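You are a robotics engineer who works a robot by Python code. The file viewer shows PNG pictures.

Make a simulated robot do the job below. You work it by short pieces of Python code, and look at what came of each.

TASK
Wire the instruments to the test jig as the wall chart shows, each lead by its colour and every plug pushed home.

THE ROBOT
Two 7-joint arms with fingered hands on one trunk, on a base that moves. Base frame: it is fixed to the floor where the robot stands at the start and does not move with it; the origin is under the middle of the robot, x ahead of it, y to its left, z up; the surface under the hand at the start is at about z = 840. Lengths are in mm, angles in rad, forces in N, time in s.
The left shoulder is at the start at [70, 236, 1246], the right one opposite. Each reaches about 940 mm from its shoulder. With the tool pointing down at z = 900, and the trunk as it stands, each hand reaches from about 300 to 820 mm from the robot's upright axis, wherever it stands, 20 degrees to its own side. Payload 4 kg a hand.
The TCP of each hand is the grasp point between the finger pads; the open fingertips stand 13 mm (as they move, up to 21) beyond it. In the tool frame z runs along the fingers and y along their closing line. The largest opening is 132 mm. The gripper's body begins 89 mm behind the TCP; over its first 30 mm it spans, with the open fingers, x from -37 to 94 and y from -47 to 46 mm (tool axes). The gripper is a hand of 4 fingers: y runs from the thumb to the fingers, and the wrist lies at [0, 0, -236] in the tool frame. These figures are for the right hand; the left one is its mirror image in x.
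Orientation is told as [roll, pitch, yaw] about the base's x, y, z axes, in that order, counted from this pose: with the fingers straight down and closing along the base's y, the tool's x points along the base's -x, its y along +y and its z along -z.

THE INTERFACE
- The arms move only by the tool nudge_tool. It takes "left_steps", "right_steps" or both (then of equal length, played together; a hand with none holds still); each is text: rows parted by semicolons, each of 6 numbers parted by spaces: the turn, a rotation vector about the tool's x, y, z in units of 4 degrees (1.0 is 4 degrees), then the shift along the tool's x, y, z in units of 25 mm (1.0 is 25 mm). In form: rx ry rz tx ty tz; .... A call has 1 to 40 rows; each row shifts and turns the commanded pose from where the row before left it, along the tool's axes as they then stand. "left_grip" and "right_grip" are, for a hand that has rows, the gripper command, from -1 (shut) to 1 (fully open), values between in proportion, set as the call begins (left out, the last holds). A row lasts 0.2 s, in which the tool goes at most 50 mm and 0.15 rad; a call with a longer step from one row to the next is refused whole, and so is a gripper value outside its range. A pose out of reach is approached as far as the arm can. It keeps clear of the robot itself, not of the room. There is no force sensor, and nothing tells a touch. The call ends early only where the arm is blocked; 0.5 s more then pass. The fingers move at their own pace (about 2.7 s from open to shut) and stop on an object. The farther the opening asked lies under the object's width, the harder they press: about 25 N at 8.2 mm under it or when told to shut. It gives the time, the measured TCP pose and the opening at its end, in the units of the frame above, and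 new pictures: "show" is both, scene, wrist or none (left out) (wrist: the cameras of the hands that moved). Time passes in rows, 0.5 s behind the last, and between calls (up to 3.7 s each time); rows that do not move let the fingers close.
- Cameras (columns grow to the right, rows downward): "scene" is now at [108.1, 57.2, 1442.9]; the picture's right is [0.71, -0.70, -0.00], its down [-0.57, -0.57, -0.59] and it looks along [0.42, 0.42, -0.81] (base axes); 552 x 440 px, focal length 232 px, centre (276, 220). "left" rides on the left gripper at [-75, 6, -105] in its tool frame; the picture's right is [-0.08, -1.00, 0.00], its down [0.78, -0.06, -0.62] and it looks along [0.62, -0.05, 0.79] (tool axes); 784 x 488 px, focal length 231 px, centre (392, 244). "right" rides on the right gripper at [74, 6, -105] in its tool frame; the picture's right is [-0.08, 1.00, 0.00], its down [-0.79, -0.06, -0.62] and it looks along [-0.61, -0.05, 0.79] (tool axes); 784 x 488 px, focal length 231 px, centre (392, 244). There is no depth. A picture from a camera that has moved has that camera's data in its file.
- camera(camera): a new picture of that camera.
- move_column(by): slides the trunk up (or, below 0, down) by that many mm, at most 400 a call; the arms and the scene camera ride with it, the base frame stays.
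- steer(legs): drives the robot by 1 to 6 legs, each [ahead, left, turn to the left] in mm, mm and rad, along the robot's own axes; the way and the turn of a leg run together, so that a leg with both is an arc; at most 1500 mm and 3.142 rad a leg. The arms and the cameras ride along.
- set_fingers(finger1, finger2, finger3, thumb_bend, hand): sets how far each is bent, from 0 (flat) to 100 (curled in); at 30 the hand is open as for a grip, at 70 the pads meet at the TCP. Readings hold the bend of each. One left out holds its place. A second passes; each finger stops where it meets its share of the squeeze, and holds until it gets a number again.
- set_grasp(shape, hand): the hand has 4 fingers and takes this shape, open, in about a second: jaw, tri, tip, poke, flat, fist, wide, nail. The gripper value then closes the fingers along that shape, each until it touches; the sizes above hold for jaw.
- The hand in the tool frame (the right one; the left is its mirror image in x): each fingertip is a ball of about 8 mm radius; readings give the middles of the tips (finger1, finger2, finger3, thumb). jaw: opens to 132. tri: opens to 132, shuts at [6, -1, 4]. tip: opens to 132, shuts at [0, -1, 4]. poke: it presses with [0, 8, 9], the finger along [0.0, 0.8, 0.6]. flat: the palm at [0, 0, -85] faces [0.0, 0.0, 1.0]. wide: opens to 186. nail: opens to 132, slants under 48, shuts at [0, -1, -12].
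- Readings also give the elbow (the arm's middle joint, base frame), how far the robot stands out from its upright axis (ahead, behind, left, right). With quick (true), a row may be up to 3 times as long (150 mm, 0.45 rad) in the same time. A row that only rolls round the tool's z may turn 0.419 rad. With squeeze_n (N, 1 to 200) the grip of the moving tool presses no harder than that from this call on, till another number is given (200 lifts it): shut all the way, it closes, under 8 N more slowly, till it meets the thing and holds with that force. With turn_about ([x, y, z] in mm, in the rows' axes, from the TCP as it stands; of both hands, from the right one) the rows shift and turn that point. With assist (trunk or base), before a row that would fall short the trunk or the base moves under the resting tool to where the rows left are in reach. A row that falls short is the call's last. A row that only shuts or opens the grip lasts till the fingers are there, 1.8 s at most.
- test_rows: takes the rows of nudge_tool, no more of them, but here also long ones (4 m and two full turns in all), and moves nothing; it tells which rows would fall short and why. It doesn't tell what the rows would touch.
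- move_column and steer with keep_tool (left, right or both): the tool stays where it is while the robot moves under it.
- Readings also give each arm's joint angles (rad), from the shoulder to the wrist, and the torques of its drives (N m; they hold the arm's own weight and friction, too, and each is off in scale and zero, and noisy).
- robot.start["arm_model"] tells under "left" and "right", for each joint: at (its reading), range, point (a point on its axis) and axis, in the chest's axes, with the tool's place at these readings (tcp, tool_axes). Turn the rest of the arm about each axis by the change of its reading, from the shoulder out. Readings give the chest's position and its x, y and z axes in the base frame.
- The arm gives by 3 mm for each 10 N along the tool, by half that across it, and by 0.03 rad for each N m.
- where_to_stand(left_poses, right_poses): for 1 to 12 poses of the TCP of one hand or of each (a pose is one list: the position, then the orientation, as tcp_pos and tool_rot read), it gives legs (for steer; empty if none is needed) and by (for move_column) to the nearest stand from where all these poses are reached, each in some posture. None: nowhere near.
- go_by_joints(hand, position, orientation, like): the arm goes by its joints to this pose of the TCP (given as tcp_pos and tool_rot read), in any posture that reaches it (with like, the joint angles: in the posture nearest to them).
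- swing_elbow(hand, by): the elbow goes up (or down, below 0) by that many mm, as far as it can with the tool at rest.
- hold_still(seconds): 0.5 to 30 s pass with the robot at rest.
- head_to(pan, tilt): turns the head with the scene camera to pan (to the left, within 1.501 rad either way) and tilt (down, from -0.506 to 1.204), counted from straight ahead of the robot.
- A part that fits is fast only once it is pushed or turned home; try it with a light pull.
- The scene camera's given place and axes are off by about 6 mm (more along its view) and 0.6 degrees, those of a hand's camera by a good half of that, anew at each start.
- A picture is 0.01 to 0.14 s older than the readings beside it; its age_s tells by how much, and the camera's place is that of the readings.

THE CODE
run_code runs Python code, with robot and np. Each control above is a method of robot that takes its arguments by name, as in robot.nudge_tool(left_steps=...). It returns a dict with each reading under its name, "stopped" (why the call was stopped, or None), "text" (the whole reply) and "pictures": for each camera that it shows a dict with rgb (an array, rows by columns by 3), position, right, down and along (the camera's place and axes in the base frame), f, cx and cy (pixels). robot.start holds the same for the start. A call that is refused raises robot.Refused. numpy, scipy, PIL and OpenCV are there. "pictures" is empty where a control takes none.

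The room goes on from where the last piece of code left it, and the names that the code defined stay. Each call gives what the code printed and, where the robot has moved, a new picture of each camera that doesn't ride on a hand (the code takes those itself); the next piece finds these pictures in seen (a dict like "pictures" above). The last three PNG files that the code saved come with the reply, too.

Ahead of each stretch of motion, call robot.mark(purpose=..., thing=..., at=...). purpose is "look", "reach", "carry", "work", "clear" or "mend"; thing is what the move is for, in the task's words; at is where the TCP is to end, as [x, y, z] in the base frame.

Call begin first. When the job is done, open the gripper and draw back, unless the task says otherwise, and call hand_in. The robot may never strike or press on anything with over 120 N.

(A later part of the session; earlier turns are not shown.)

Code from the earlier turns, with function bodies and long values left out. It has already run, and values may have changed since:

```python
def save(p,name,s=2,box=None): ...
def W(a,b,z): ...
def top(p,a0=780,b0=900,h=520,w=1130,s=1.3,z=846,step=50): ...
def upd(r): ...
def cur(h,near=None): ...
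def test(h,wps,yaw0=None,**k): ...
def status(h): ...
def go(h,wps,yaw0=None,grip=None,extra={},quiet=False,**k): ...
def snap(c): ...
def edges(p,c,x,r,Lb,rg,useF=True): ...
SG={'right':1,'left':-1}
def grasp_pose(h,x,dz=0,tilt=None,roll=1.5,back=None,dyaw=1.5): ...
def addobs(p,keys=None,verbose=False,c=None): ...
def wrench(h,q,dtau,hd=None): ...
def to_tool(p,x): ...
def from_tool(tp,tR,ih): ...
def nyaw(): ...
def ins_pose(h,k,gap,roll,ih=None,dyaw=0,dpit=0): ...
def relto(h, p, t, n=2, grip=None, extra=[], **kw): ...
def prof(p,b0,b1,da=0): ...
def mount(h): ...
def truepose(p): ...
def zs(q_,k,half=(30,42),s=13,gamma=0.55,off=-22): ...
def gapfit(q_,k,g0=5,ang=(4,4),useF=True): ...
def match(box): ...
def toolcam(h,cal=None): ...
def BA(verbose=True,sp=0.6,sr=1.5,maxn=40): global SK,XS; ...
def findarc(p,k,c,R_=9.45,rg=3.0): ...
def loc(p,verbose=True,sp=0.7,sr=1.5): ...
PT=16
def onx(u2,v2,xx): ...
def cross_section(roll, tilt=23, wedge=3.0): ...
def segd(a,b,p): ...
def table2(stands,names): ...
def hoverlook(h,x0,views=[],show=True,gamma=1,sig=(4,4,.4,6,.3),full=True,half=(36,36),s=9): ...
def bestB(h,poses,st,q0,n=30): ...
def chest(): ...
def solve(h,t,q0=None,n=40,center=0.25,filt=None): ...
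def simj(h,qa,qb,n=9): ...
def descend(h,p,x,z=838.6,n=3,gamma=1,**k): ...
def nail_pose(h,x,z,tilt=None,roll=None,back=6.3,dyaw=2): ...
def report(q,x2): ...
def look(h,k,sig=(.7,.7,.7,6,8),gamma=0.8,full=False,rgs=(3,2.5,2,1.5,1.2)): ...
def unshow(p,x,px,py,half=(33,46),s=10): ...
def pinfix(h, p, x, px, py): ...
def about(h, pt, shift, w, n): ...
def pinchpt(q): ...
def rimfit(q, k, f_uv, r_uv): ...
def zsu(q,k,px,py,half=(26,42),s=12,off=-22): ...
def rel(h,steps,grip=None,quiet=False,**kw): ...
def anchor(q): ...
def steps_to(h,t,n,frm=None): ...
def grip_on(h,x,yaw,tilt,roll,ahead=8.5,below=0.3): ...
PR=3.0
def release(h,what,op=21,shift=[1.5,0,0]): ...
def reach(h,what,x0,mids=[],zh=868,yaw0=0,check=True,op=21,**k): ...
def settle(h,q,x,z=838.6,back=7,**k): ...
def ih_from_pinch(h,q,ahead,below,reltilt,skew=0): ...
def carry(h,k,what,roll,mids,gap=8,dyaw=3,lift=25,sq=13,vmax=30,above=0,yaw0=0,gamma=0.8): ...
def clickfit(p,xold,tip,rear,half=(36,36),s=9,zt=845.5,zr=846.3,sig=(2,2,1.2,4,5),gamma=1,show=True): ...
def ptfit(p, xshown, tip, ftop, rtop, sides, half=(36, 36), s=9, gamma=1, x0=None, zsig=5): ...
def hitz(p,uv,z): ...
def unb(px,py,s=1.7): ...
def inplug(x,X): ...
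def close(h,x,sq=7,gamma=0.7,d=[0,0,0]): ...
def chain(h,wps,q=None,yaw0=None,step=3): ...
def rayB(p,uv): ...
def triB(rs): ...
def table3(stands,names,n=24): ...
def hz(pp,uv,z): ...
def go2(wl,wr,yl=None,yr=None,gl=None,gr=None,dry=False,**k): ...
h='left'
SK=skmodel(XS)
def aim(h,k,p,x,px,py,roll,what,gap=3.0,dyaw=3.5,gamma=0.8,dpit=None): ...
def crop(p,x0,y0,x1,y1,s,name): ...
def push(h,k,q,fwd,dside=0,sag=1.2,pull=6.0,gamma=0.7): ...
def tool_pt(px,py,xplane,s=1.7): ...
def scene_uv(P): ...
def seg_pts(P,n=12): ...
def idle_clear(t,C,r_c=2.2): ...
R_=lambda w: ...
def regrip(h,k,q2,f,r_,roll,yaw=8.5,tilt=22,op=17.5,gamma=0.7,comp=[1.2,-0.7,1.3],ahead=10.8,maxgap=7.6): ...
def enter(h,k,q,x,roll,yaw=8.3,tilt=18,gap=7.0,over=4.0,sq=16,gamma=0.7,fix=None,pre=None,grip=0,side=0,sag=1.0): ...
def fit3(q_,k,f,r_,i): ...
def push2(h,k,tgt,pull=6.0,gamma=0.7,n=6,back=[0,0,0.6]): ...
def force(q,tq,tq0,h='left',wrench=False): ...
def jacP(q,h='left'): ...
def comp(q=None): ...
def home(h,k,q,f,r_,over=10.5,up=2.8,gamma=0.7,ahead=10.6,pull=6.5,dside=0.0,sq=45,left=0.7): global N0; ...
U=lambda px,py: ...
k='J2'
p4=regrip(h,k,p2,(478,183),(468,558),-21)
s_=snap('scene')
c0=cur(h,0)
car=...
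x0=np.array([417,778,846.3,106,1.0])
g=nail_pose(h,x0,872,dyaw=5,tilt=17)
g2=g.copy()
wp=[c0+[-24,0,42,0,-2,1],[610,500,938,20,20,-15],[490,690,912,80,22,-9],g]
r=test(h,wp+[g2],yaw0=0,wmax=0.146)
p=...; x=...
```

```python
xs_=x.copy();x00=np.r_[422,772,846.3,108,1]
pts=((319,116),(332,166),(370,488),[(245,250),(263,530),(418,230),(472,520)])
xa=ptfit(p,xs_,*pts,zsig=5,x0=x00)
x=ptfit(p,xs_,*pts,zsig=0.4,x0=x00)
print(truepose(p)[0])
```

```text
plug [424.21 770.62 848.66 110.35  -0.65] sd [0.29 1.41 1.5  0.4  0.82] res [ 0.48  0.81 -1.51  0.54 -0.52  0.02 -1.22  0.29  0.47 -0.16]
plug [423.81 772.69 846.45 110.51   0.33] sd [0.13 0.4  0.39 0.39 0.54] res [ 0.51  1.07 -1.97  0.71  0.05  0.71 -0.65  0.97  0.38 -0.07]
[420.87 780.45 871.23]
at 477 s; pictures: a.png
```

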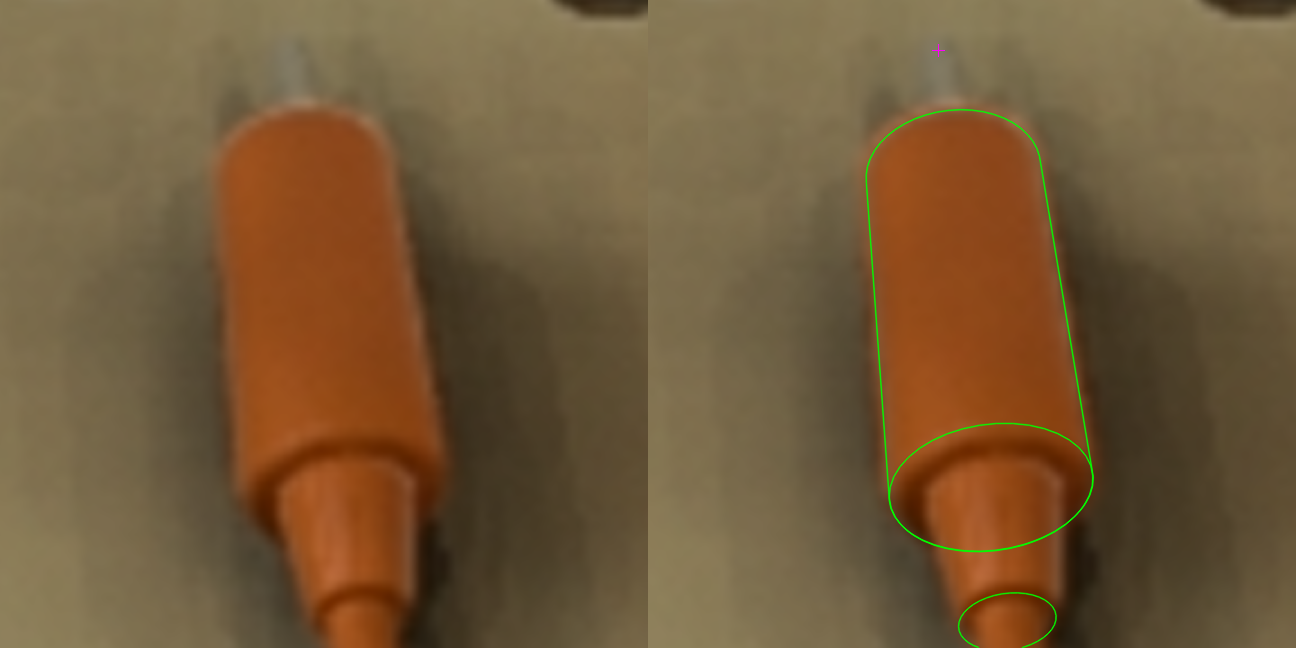

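```python
q_,x2=descend(h,p,x,z=838.8,back=7.3,dyaw=6.5,tilt=17)
save(q_['rgb'][::-1,::-1],'b',1.7)
```

```text
delta [  5.92 -11.03 -32.43] [0.08 0.34 3.46]
left t 479.2 pose [424.2 768.1 839.1 104.   17.3  -3.1] open 18.7 q [ 1.44  1.47 -1.77  1.62 -1.32 -0.33  2.  ] elbow [ 168.  713. 1237.] stopped None
   tips [[-23.0, 101.3, -10.0], [-0.1, 16.5, -10.3], [23.5, 102.0, -11.1], [-0.2, -18.9, -12.6]] tq [8.67, 1.5, 6.8, 0.2, -0.12, -0.44, 0.02]
true [425.21 767.96 840.31] plug [424.23 772.87 846.97 110.9    0.38] ahead of pinch 8.3 side 2.0 below 4.2 skew -6.8
at 479 s; pictures: scene, a.png, b.png
```

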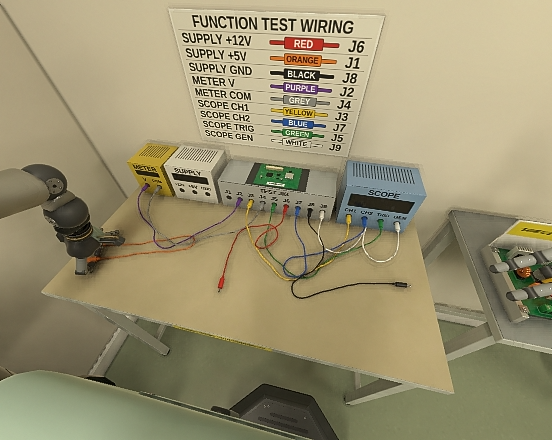

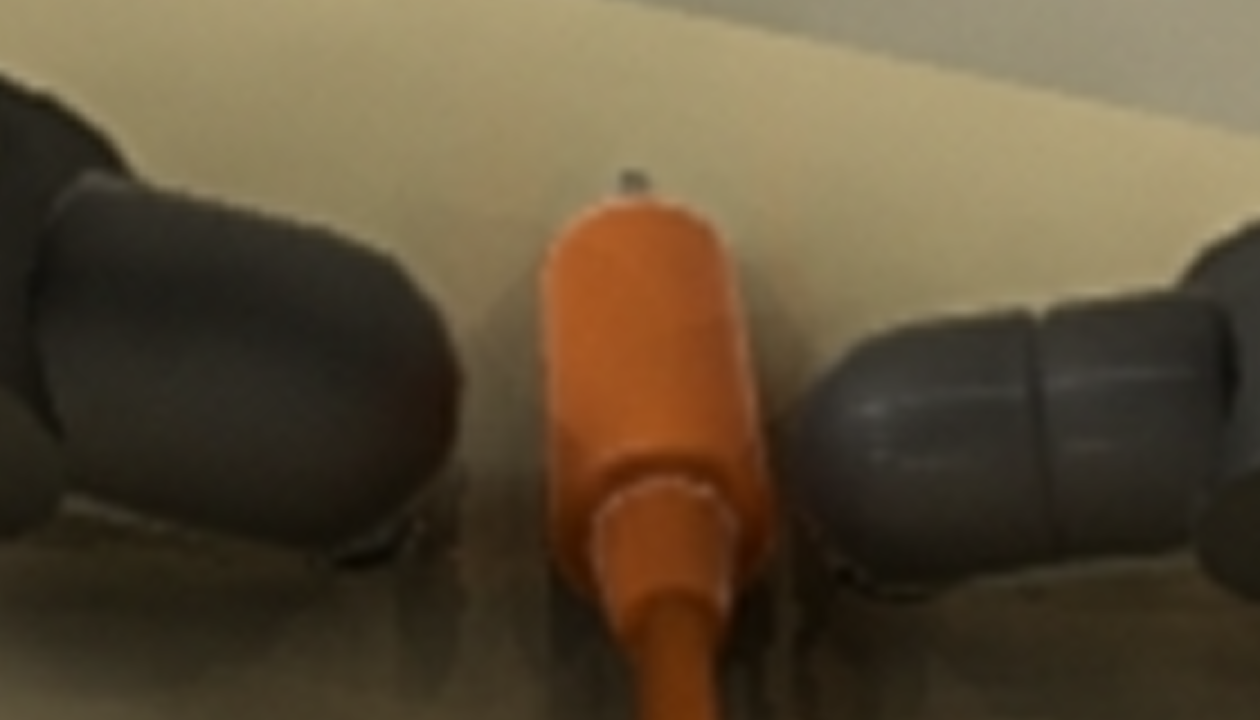

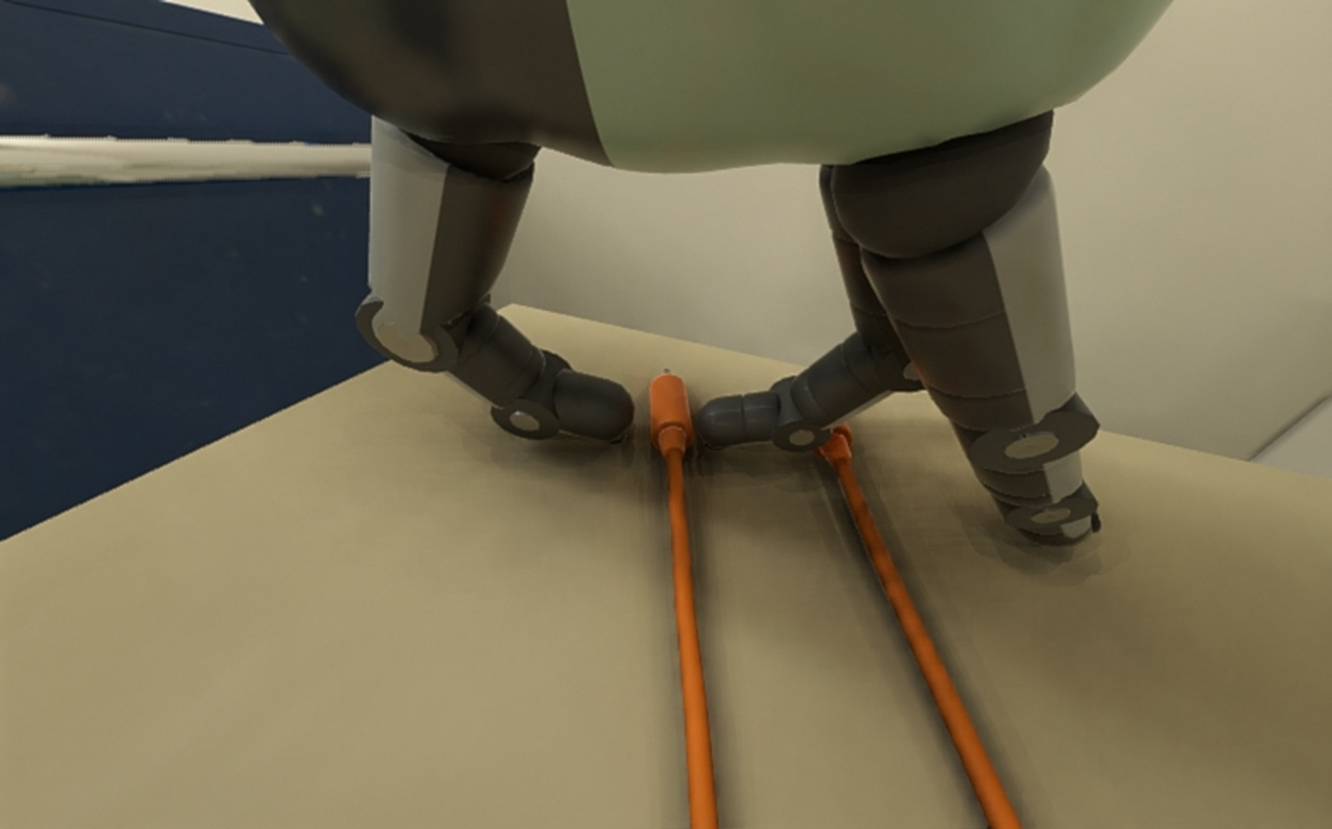

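```python
q_,x=close(h,x2,d=[1.0,1.2,-1.3])
k='J1';t=ins_pose(h,k,9,-21,dyaw=-3,dpit=-2);print(t)
c0=cur(h,100)
wp=[c0+[0,0,8,0,0,0],c0+[0,0,28,0,1,-1],[445,715,912,82,24,-9],[485,590,975,42,32,-12],[540,465,980,6,26,-13],[612,442,940,-6,19,-17],t+[-28,0,18,0,0,0],t]
chain(h,wp,yaw0=100,step=2)
r=test(h,wp,yaw0=100,vmax=28,wmax=0.146)
```

```text
left t 480.1 pose [427.2 767.6 840.  104.2  17.2  -3.1] open 8.4 q [ 1.44  1.46 -1.77  1.61 -1.31 -0.32  1.99] elbow [ 172.  709. 1233.] stopped None
   tips [[-22.7, 99.6, -9.5], [1.2, 11.1, -9.7], [23.0, 101.1, -10.8], [0.1, -14.6, -11.7]] tq [8.2, 1.13, 6.22, -0.02, 0.11, -0.05, -0.06]
true [426.86 768.93 838.62] plug [423.98 771.51 846.48 110.63   0.09] ahead of pinch 5.8 side -0.1 below 2.5 skew -6.5 rel tilt 16.7
[688.03 440.01 878.91 -10.04  17.19 -21.  ]
[427. 767. 865. 104.  18.  -4.] [ 1.5   1.48 -1.77  1.64 -1.38 -0.34  2.01] 0.09 [ 164.  709. 1241.]
[439. 733. 897.  89.  22.  -7.] [ 1.53  1.54 -1.72  1.88 -1.4  -0.46  1.93] 0.07 [ 143.  712. 1245.]
[453. 691. 924.  74.  26. -10.] [ 1.47  1.58 -1.6   2.07 -1.39 -0.53  1.8 ] 0.08 [ 129.  714. 1248.]
[468. 642. 949.  59.  29. -11.] [ 1.41  1.6  -1.49  2.22 -1.35 -0.56  1.65] 0.11 [ 125.  714. 1251.]
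[485. 593. 970.  43.  31. -12.] [ 1.35  1.61 -1.39  2.32 -1.27 -0.53  1.45] 0.19 [ 121.  714. 1254.]
[506. 542. 977.  28.  30. -12.] [ 1.33  1.57 -1.33  2.31 -1.19 -0.42  1.22] 0.2 [ 134.  713. 1252.]
[528. 492. 979.  14.  27. -13.] [ 1.37  1.48 -1.35  2.25 -1.16 -0.29  1.01] 0.26 [ 166.  709. 1246.]
[574. 454. 961.   0.  23. -15.] [ 1.46  1.31 -1.47  2.01 -1.11 -0.1   0.74] 0.36 [ 223.  692. 1242.]
[640. 441. 915.  -8.  18. -19.] [ 1.52  1.07 -1.67  1.59 -1.01  0.16  0.46] 0.46 [ 296.  655. 1239.]
[688. 440. 879. -10.  17. -21.] [ 1.51  0.9  -1.78  1.29 -0.92  0.3   0.35] 0.54 [ 342.  617. 1232.]
22 rows
every row is in reach
left fingertips at the last pose, as now bent (base frame): [[498.0, 545.0, 914.0], [507.0, 633.0, 889.0], [541.0, 556.0, 928.0], [502.0, 657.0, 881.0]]
at 480 s; pictures: scene, a.png
```

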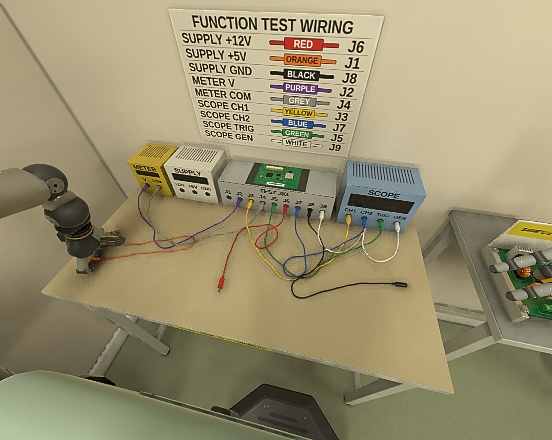

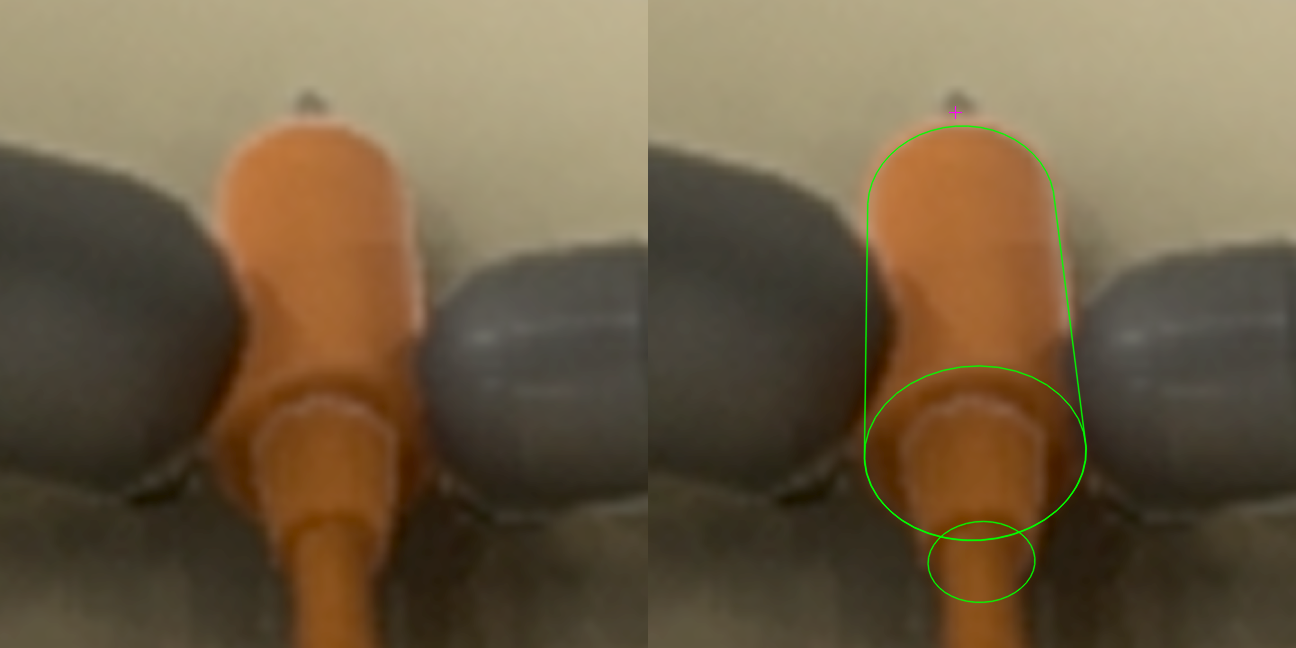

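```python
wp=[c0+[0,0,8,0,0,0],c0+[2,0,28,0,1,-1],[475,738,905,85,21,-7],[545,620,965,45,25,-10],[572,485,975,8,23,-13],[618,442,940,-6,19,-17],t+[-28,0,18,0,0,0],t]
chain(h,wp,yaw0=100,step=4)
r=test(h,wp,yaw0=100,vmax=28,wmax=0.146)
if r['text'].startswith('every row'):
    robot.mark(purpose='carry',thing='orange plug to J1',at=W(*t[:3]).tolist())
    go(h,wp,yaw0=100,grip=0,extra=dict(squeeze_n=13),vmax=28,wmax=0.146)
    p,x,e=look(h,k,full=True)
    save(top(snap('scene')),'c',1)
```

```text
[429. 768. 864. 104.  18.  -4.] [ 1.5   1.48 -1.77  1.63 -1.37 -0.33  2.  ] 0.09 [ 166.  709. 1241.]
[493. 708. 920.  75.  22.  -8.] [ 1.66  1.48 -1.79  1.85 -1.36 -0.42  1.69] 0.11 [ 165.  709. 1251.]
[542. 618. 962.  45.  25. -10.] [ 1.75  1.45 -1.77  2.01 -1.27 -0.37  1.33] 0.2 [ 174.  707. 1258.]
[566. 513. 973.  16.  23. -12.] [ 1.75  1.38 -1.76  2.05 -1.13 -0.18  0.96] 0.33 [ 199.  700. 1263.]
[642. 441. 915.  -8.  18. -19.] [ 1.63  1.06 -1.83  1.59 -0.94  0.2   0.49] 0.53 [ 300.  652. 1255.]
[688. 440. 879. -10.  17. -21.] [ 1.55  0.89 -1.85  1.3  -0.88  0.33  0.38] 0.58 [ 343.  616. 1239.]
21 rows
every row is in reach
left fingertips at the last pose, as now bent (base frame): [[498.0, 545.0, 914.0], [506.0, 633.0, 889.0], [540.0, 556.0, 928.0], [502.0, 657.0, 881.0]]
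left t 484.9 pose [688.3 439.  876.1 -10.1  17.2 -21. ] open 6.9 q [ 1.47  0.91 -1.7   1.3  -0.96  0.26  0.33] elbow [ 335.  622. 1221.] stopped None
   tips [[-22.6, 78.4, 3.5], [0.8, 10.4, -11.2], [23.7, 87.0, -0.6], [-0.2, -15.4, -13.6]] tq [17.96, 1.16, 7.47, 0.29, 0.69, 0.29, 0.03]
loc [ 0.28 -0.25  0.2  -0.38 -0.02 -0.39] {'P5': [-0.0, -0.0], 'J1*': [0.1, 0.0], 'J2*': [0.0, 0.1], 'J4*': [-0.0, -0.0], 'J7*': [-0.0, -0.0]}
moved in hand [-0.34  0.17  0.72 -2.69  2.58] sd [0.47 0.19 0.34 0.33 0.7 ]
true [689.69 438.8  876.92] plug [693.29 442.82 884.46  -6.64   0.72] ahead of pinch 6.1 side 0.5 below 3.5 skew -3.1 rel tilt 15.4
tip - socket [-7.78 -2.16 -0.02]
at 485 s; pictures: scene, a.png, b.png, c.png
```

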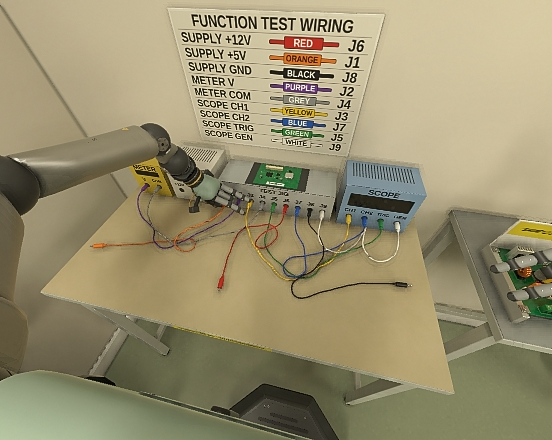

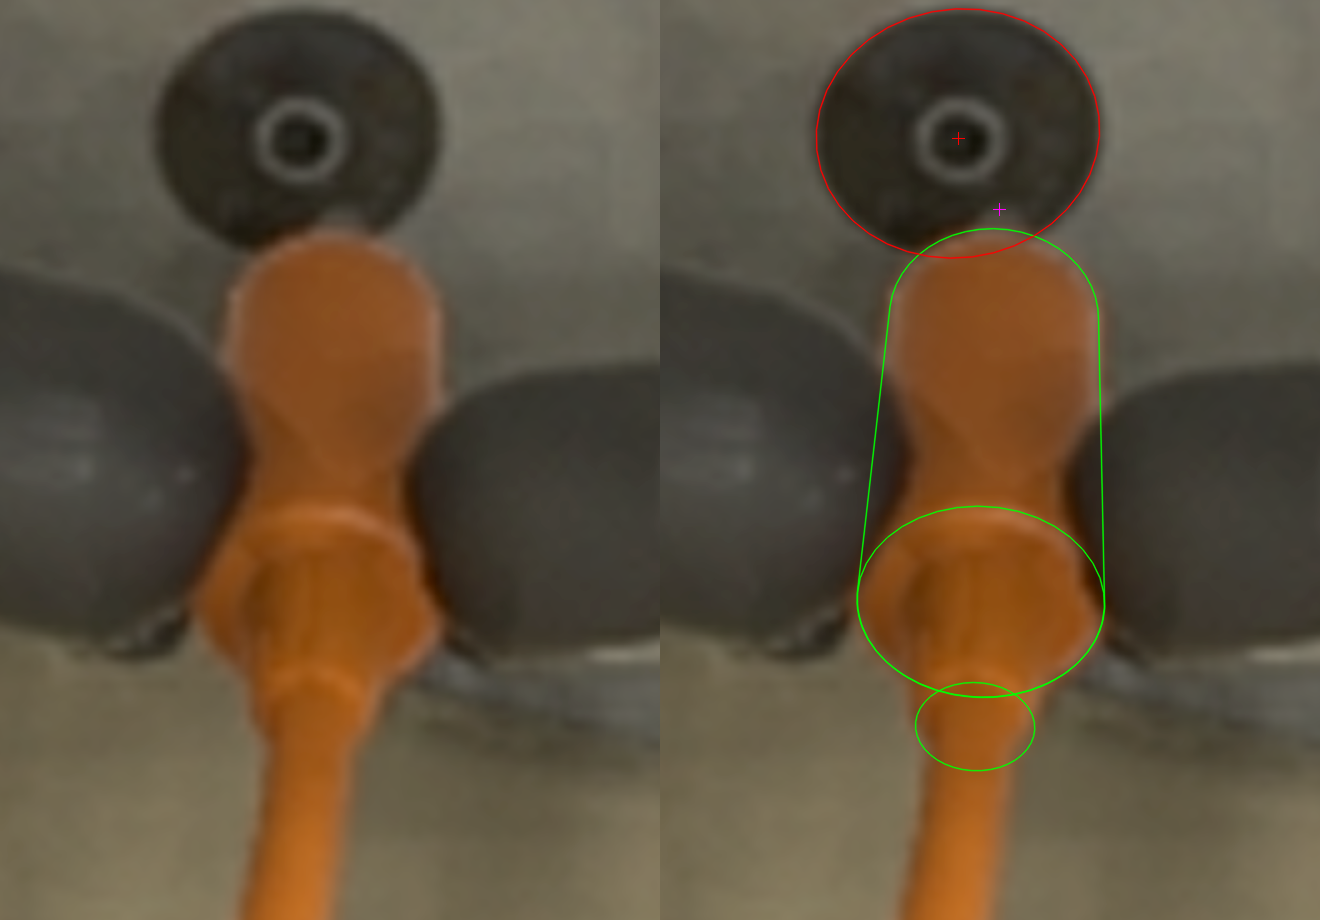

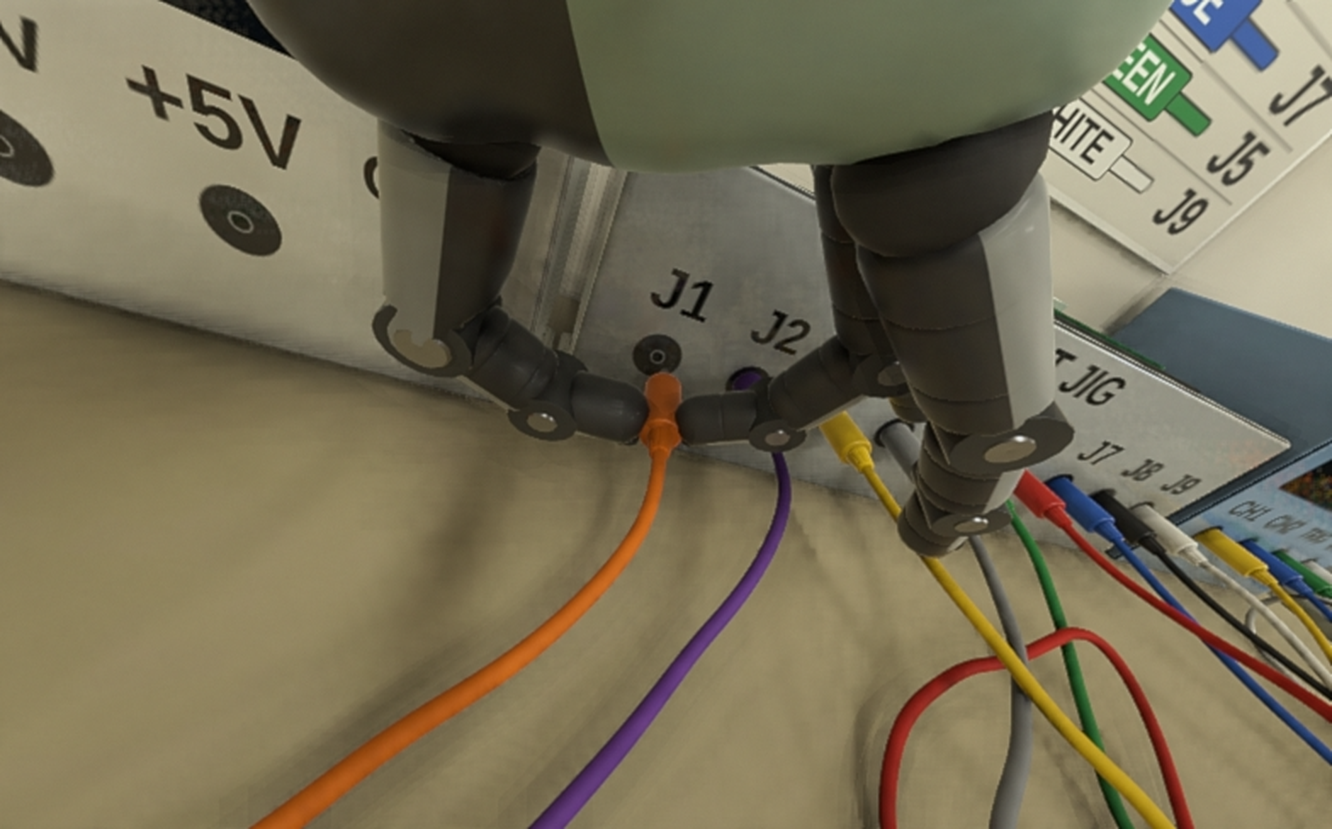

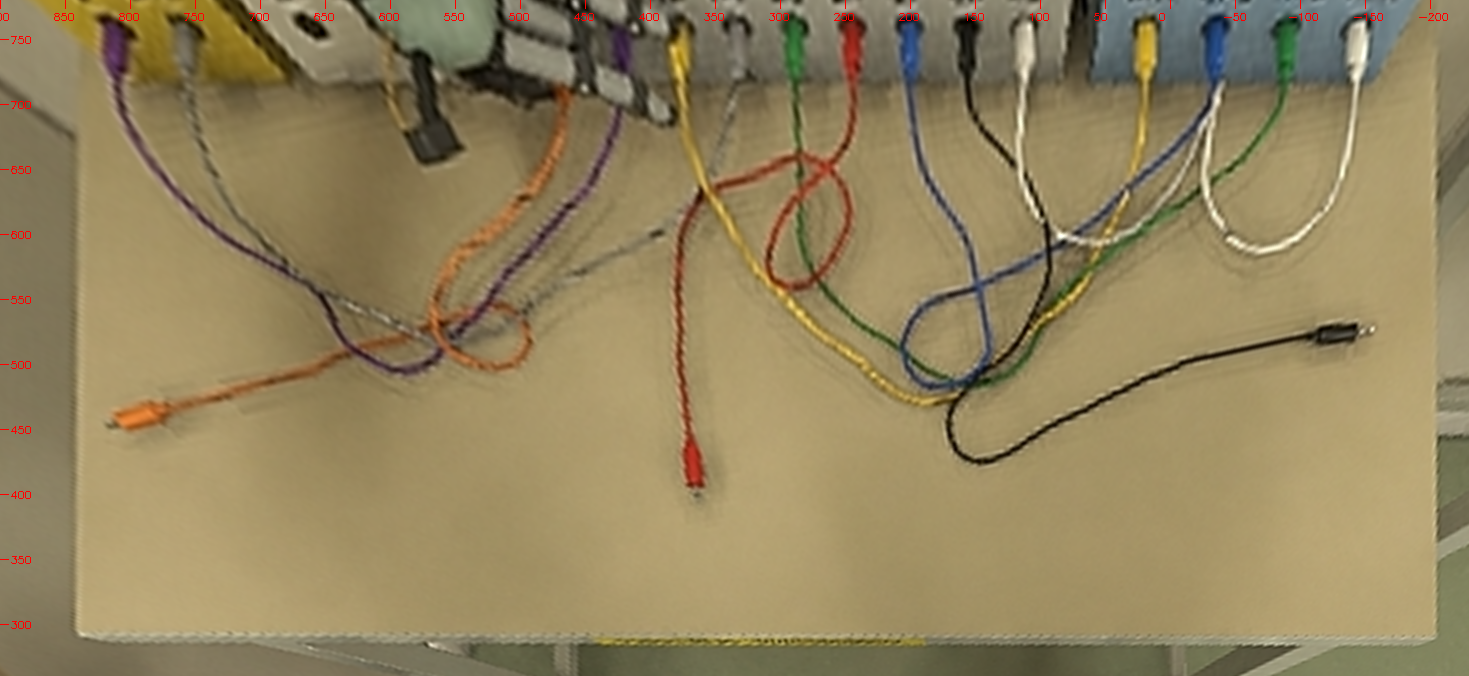

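```python
p,x=aim(h,k,p,x,342,222,-21,'orange plug into J1',dpit=1.0,dyaw=3,gap=3.8)
```

```text
plug [693.27 442.64 884.2   -7.45  -0.41] tip [719.3  439.23 884.01]
delta [4.32 0.91 0.08] [694.01 439.71 877.    -7.14  18.86 -21.  ]
left t 486.4 pose [692.7 440.7 876.9  -7.   18.8 -20.9] open 6.9 q [ 1.45  0.93 -1.67  1.34 -0.93  0.21  0.4 ] elbow [ 330.  627. 1218.] stopped None
   tips [[-22.6, 78.4, 3.5], [0.8, 10.4, -11.2], [23.7, 87.0, -0.6], [-0.2, -15.4, -13.6]] tq [17.66, 1.24, 7.45, 0.15, 0.75, 0.39, -0.05]
tip - socket [-3.94  1.05 -0.48] [697.01 444.72 883.89  -3.76   0.95]
at 486 s; pictures: scene, a.png
```

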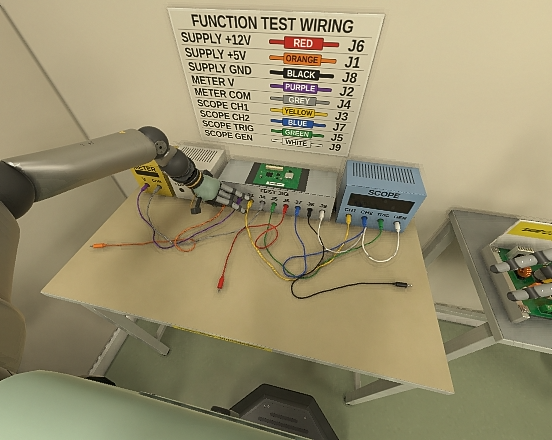

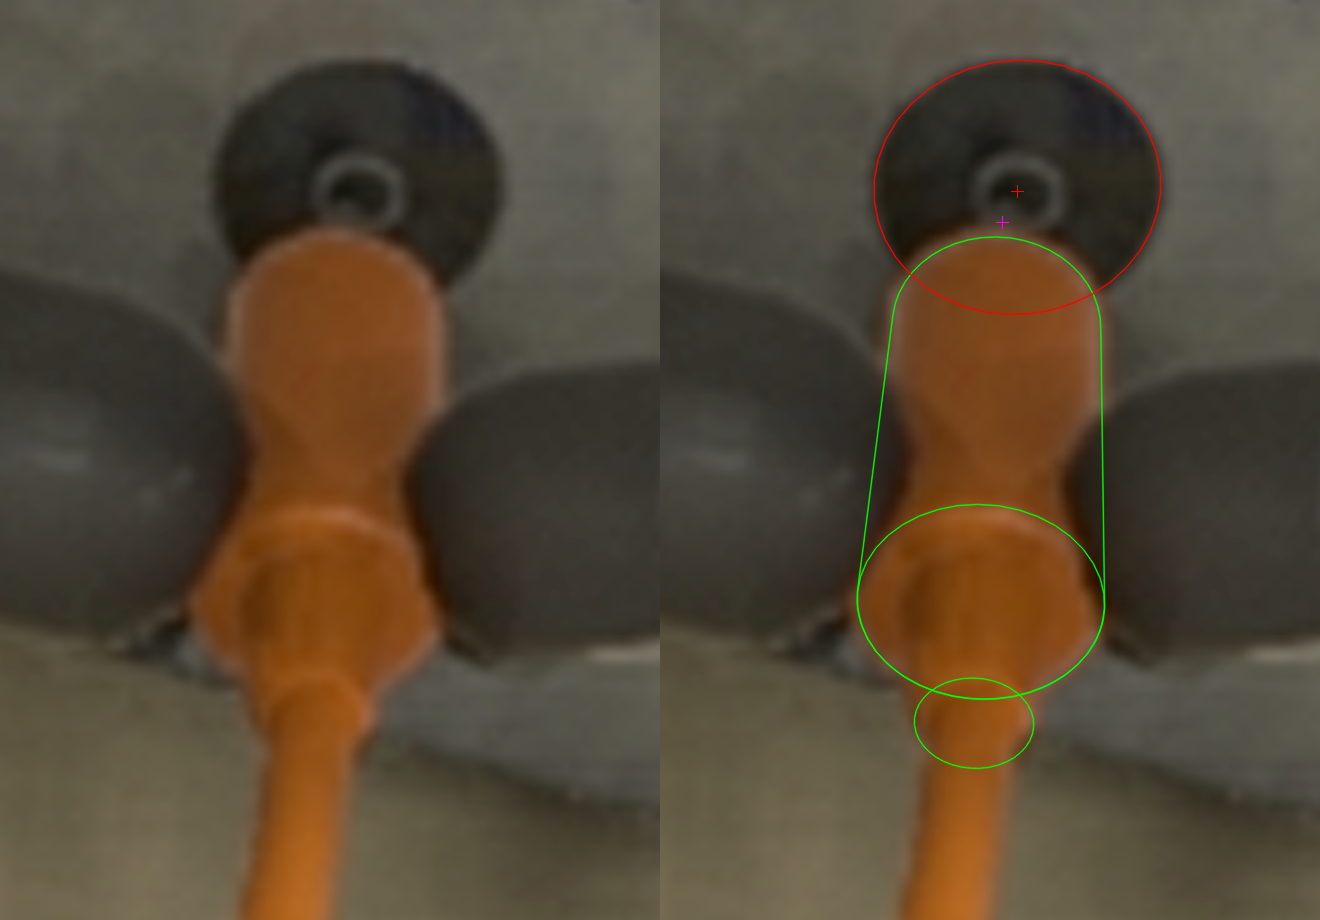

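```python
p2=enter(h,k,p,x,-21,yaw=7.3,tilt=19,gap=7.3,fix=(-0.8,0.7),sag=2.7,sq=17,side=-0.8)
```

```text
left t 487.8 pose [701.3 440.2 878.   -7.3  18.4 -20.9] open 5.4 q [ 1.46  0.89 -1.68  1.28 -0.94  0.23  0.38] elbow [ 340.  616. 1217.] stopped None
   tips [[-22.6, 78.4, 3.5], [0.3, 9.0, -10.7], [23.7, 87.0, -0.6], [0.9, -14.0, -13.2]] tq [21.87, -0.52, 9.32, -0.79, 2.35, -0.19, -0.11]
[702.73 438.98 877.89] cmd [707.44 437.06 880.27] [27.0, 74.0, 16.0, 90.0]
at 488 s; pictures: scene, a.png
```

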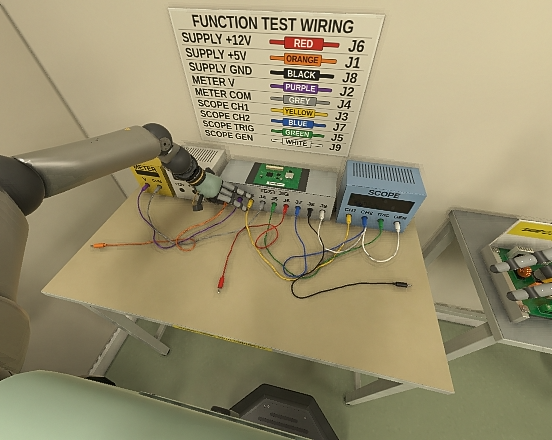

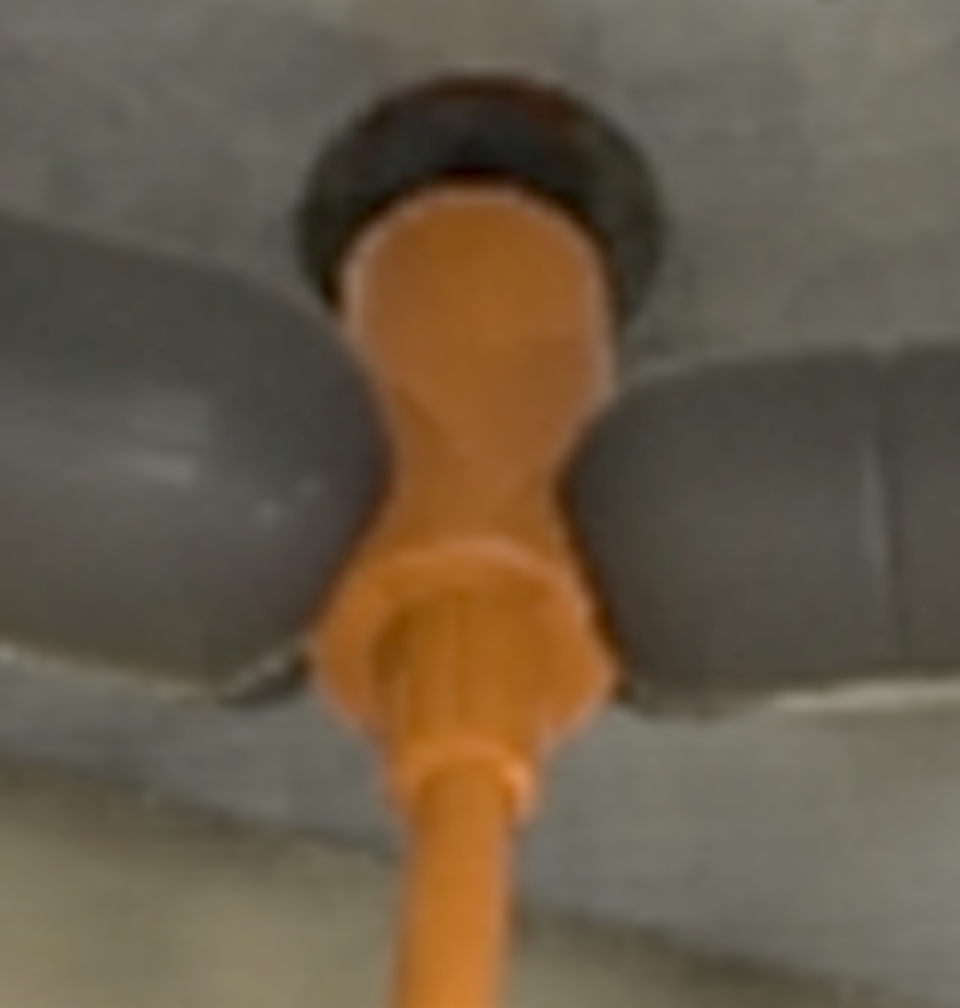

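```python
import inspect
print(cur('left'))
crop(p2,392,130,552,250,6,'a.png')
```

```text
[701.31 440.16 878.    -7.27  18.38 -20.87]
at 488 s; pictures: a.png.png
```

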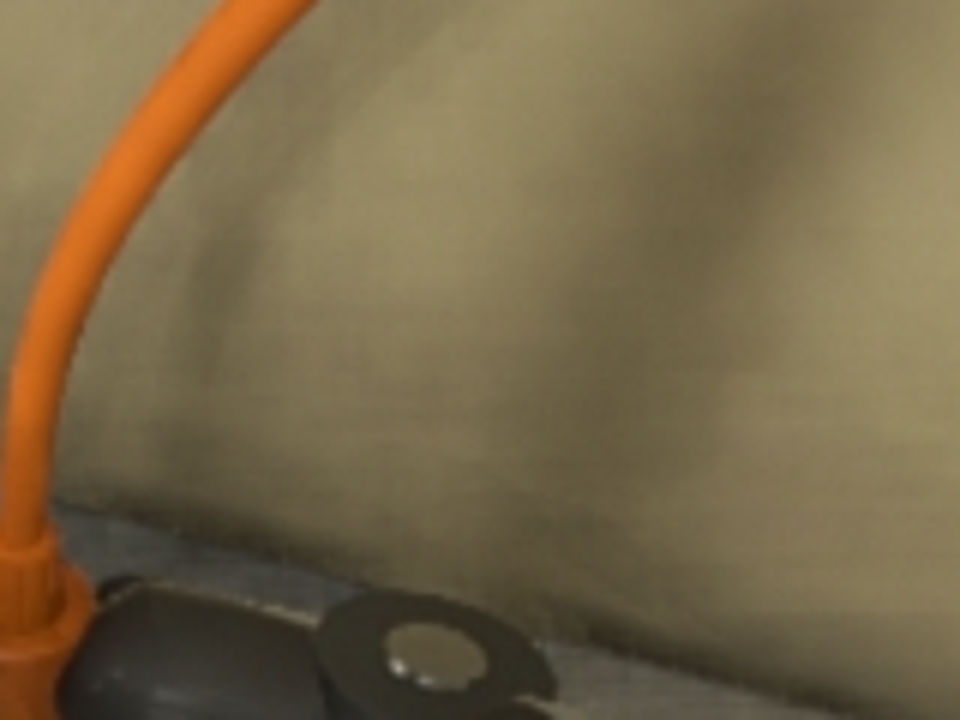

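```python
h='left';k='J1'
save(zs(p2,k,(40,42),12,0.7),'a',1)
```

```text
at 488 s; pictures: a.png
```

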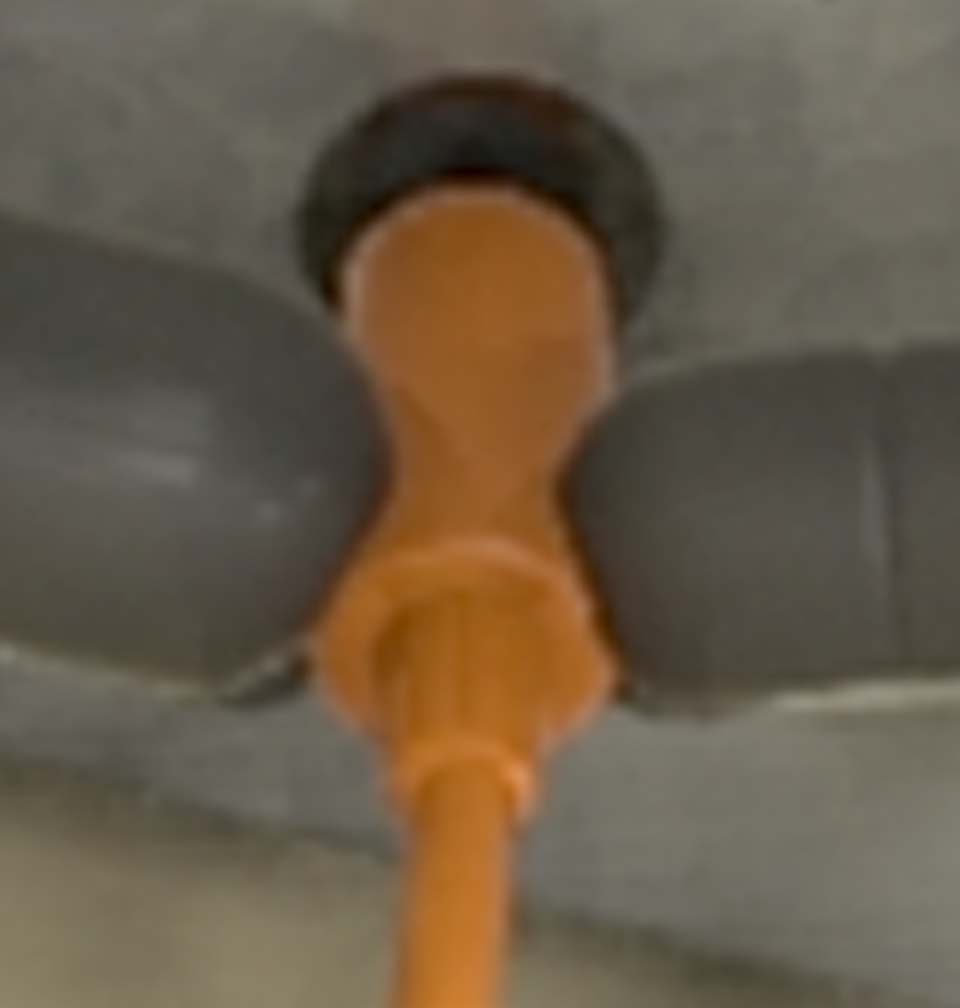

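```python
robot.mark(purpose='work',thing='orange plug in J1',at=W(*(cur(h)[:3]+[6,0,0])).tolist())
p4=regrip(h,k,p2,(478,186),(465,549),-21)
```

```text
gap 4.8 yaw -1.9 pitch 4.0 res [ 0.02  0.   -0.   -0.  ]
true [702.73 438.98 877.89] plug [709.12 442.55 883.55  -1.91   3.98] ahead of pinch 8.6 side 0.2 below 5.6 skew -3.5 rel tilt 12.7
left t 489.6 pose [701.5 437.9 871.5  -8.6  21.5 -21.2] open 18.7 q [ 1.42  0.94 -1.66  1.34 -0.88  0.19  0.38] elbow [ 332.  626. 1211.] stopped None
   tips [[-23.3, 103.0, -12.2], [0.1, 16.6, -10.9], [23.5, 98.7, -8.8], [0.6, -18.6, -12.8]] tq [17.39, 1.41, 7.43, 0.17, 0.8, 0.41, -0.03]
true [702.1  437.05 872.85] miss [-0.02 -0.02  1.02]
at 490 s; pictures: scene, a.png
```

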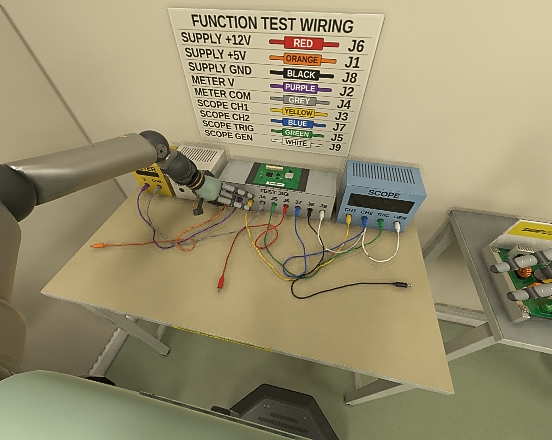

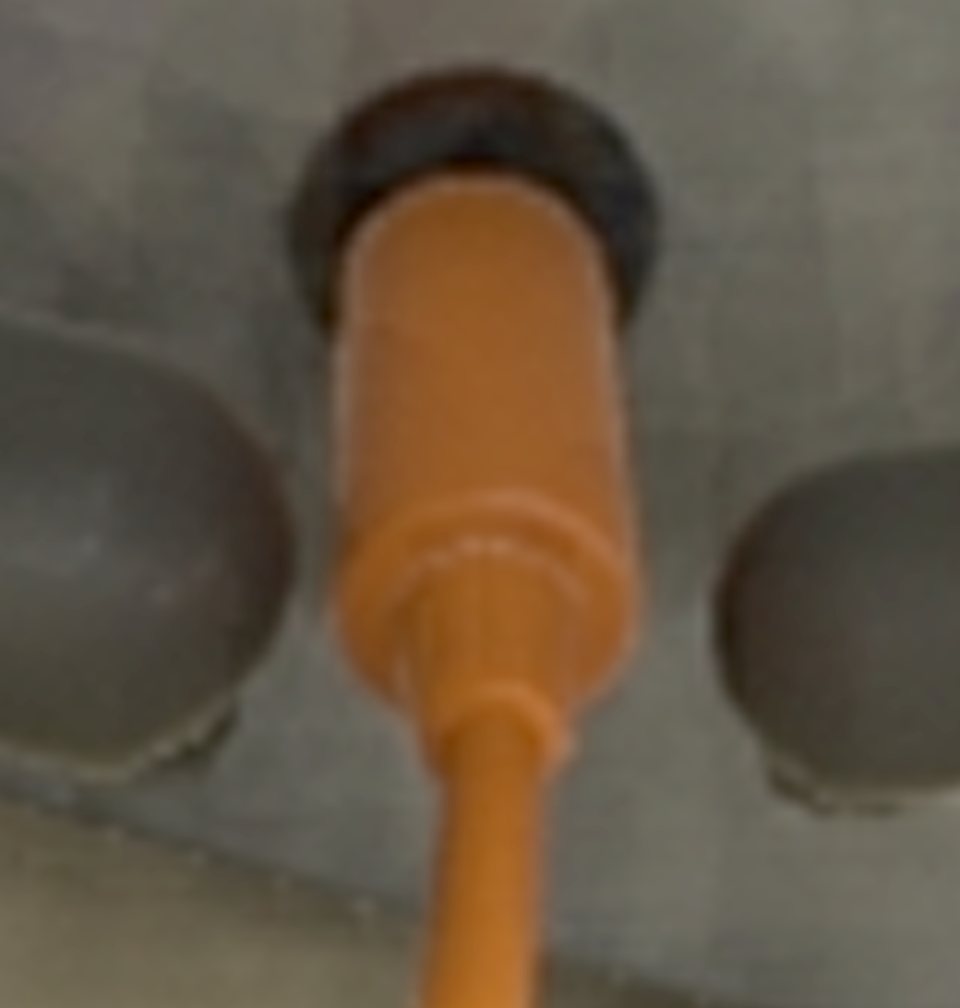

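```python
p6,p8=home(h,k,p4,(476,173),(493,499),ahead=10.8,dside=-1.2,over=11.5,pull=5.5)
```

```text
gap 4.6 yaw -0.4 pitch 3.5 res [ 0.03 -0.   -0.    0.  ]
true [702.1  437.05 872.85] plug [709.35 442.08 883.72  -0.41   3.48] ahead of pinch 10.6 side -0.3 below -0.0 skew -6.2 rel tilt 15.3
fix [0.21 0.43 1.39]
held at [703.28 437.72 873.4 ] wanted [702.31 437.48 874.24] [18.0, 74.0, 0.0, 91.0]
pushed to [710.57 437.34 873.45] cmd [721.13 436.4  876.2 ] advance 7.3 of 6.3 [18.0, 74.0, 0.0, 91.0] force [16.7 -0.7  1.6]
pulled [708.52 437.28 874.48] force [-8.  -1.6  3.8]
at 495 s; pictures: scene, a.png
```

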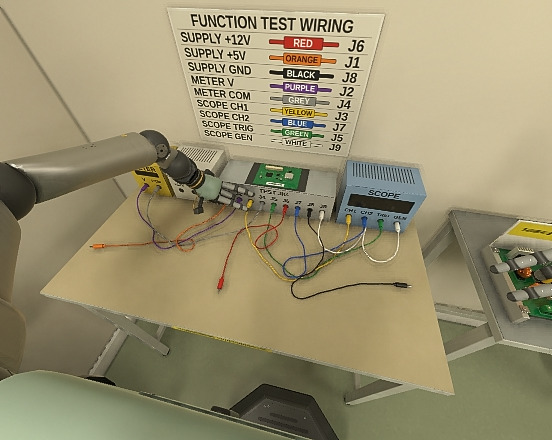

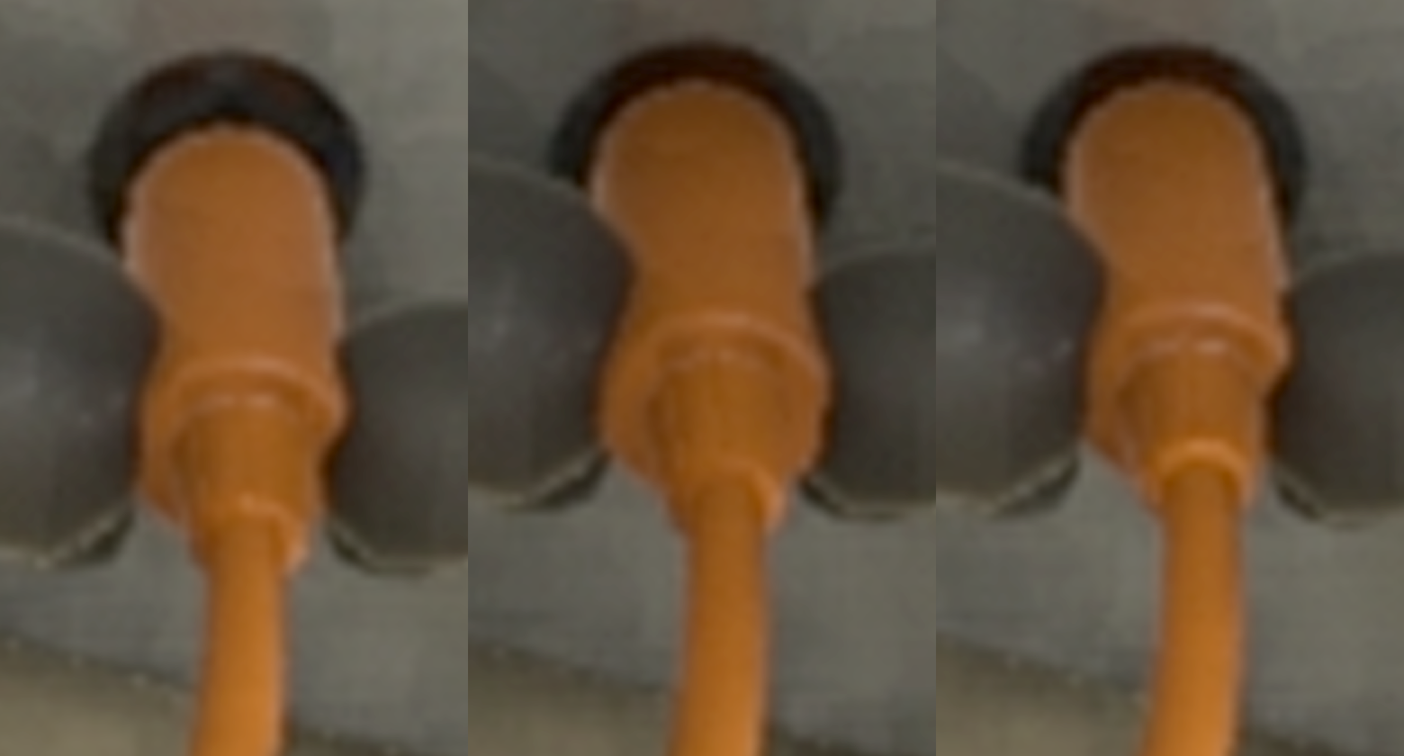

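```python
ps=snap('scene')
save(top(ps),'a',1)
print(PT,PR,SG)
status('left');status('right')
print(SK)
```

```text
16 3.0 {'right': 1, 'left': -1}
left t 494.8 pose [708.9 437.3 874.5  -8.6  22.1 -21.1] open 86.5 q [ 1.44  0.93 -1.69  1.34 -0.86  0.2   0.38] elbow [ 331.  629. 1217.] stopped None
   tips [[-22.5, 84.0, 2.1], [0.1, 10.9, -11.2], [23.8, 102.6, -13.9], [0.1, -12.7, -14.6]] tq [16.85, 1.08, 6.77, 2.57, -0.39, 1.8, -0.05]
right t 494.8 pose [ 463.7 -274.6 1070.    22.2   13.1    1.7] open 19.0 q [ 2.85  1.36 -2.56  2.13 -1.47  0.29  0.3 ] elbow [ 147. -440. 1330.] stopped None
   tips [[23.5, 102.5, -13.0], [0.1, 16.8, -10.9], [-22.9, 103.3, -11.6], [-0.2, -19.3, -12.8]] tq [6.97, -13.33, 7.18, -1.93, 0.3, -0.12, 0.07]
{'V': array([730.72, 762.5 , 884.8 ]), 'COM': array([729.97, 712.56, 884.8 ]), 'P12': array([729.42, 622.1 , 884.8 ]), 'P5': array([728.67, 572.3 , 884.8 ]), 'GND': array([727.93, 522.5 , 884.8 ]), 'J1': array([727.15, 441.95, 884.8 ]), 'J2': array([726.53, 400.92, 884.8 ]), 'J3': array([725.92, 359.89, 884.8 ]), 'J4': array([725.3 , 318.86, 884.8 ]), 'J5': array([724.69, 277.83, 884.8 ]), 'J6': array([724.07, 236.81, 884.8 ]), 'J7': array([723.46, 195.78, 884.8 ]), 'J8': array([722.84, 154.75, 884.8 ]), 'J9': array([722.23, 113.72, 884.8 ]), 'CH1': array([720.72,  27.63, 884.8 ]), 'CH2': array([719.97, -22.29, 884.8 ]), 'TRIG': array([719.23, -72.21, 884.8 ]), 'GEN': array([ 718.48, -122.14,  884.8 ])}
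at 495 s; pictures: a.png
```

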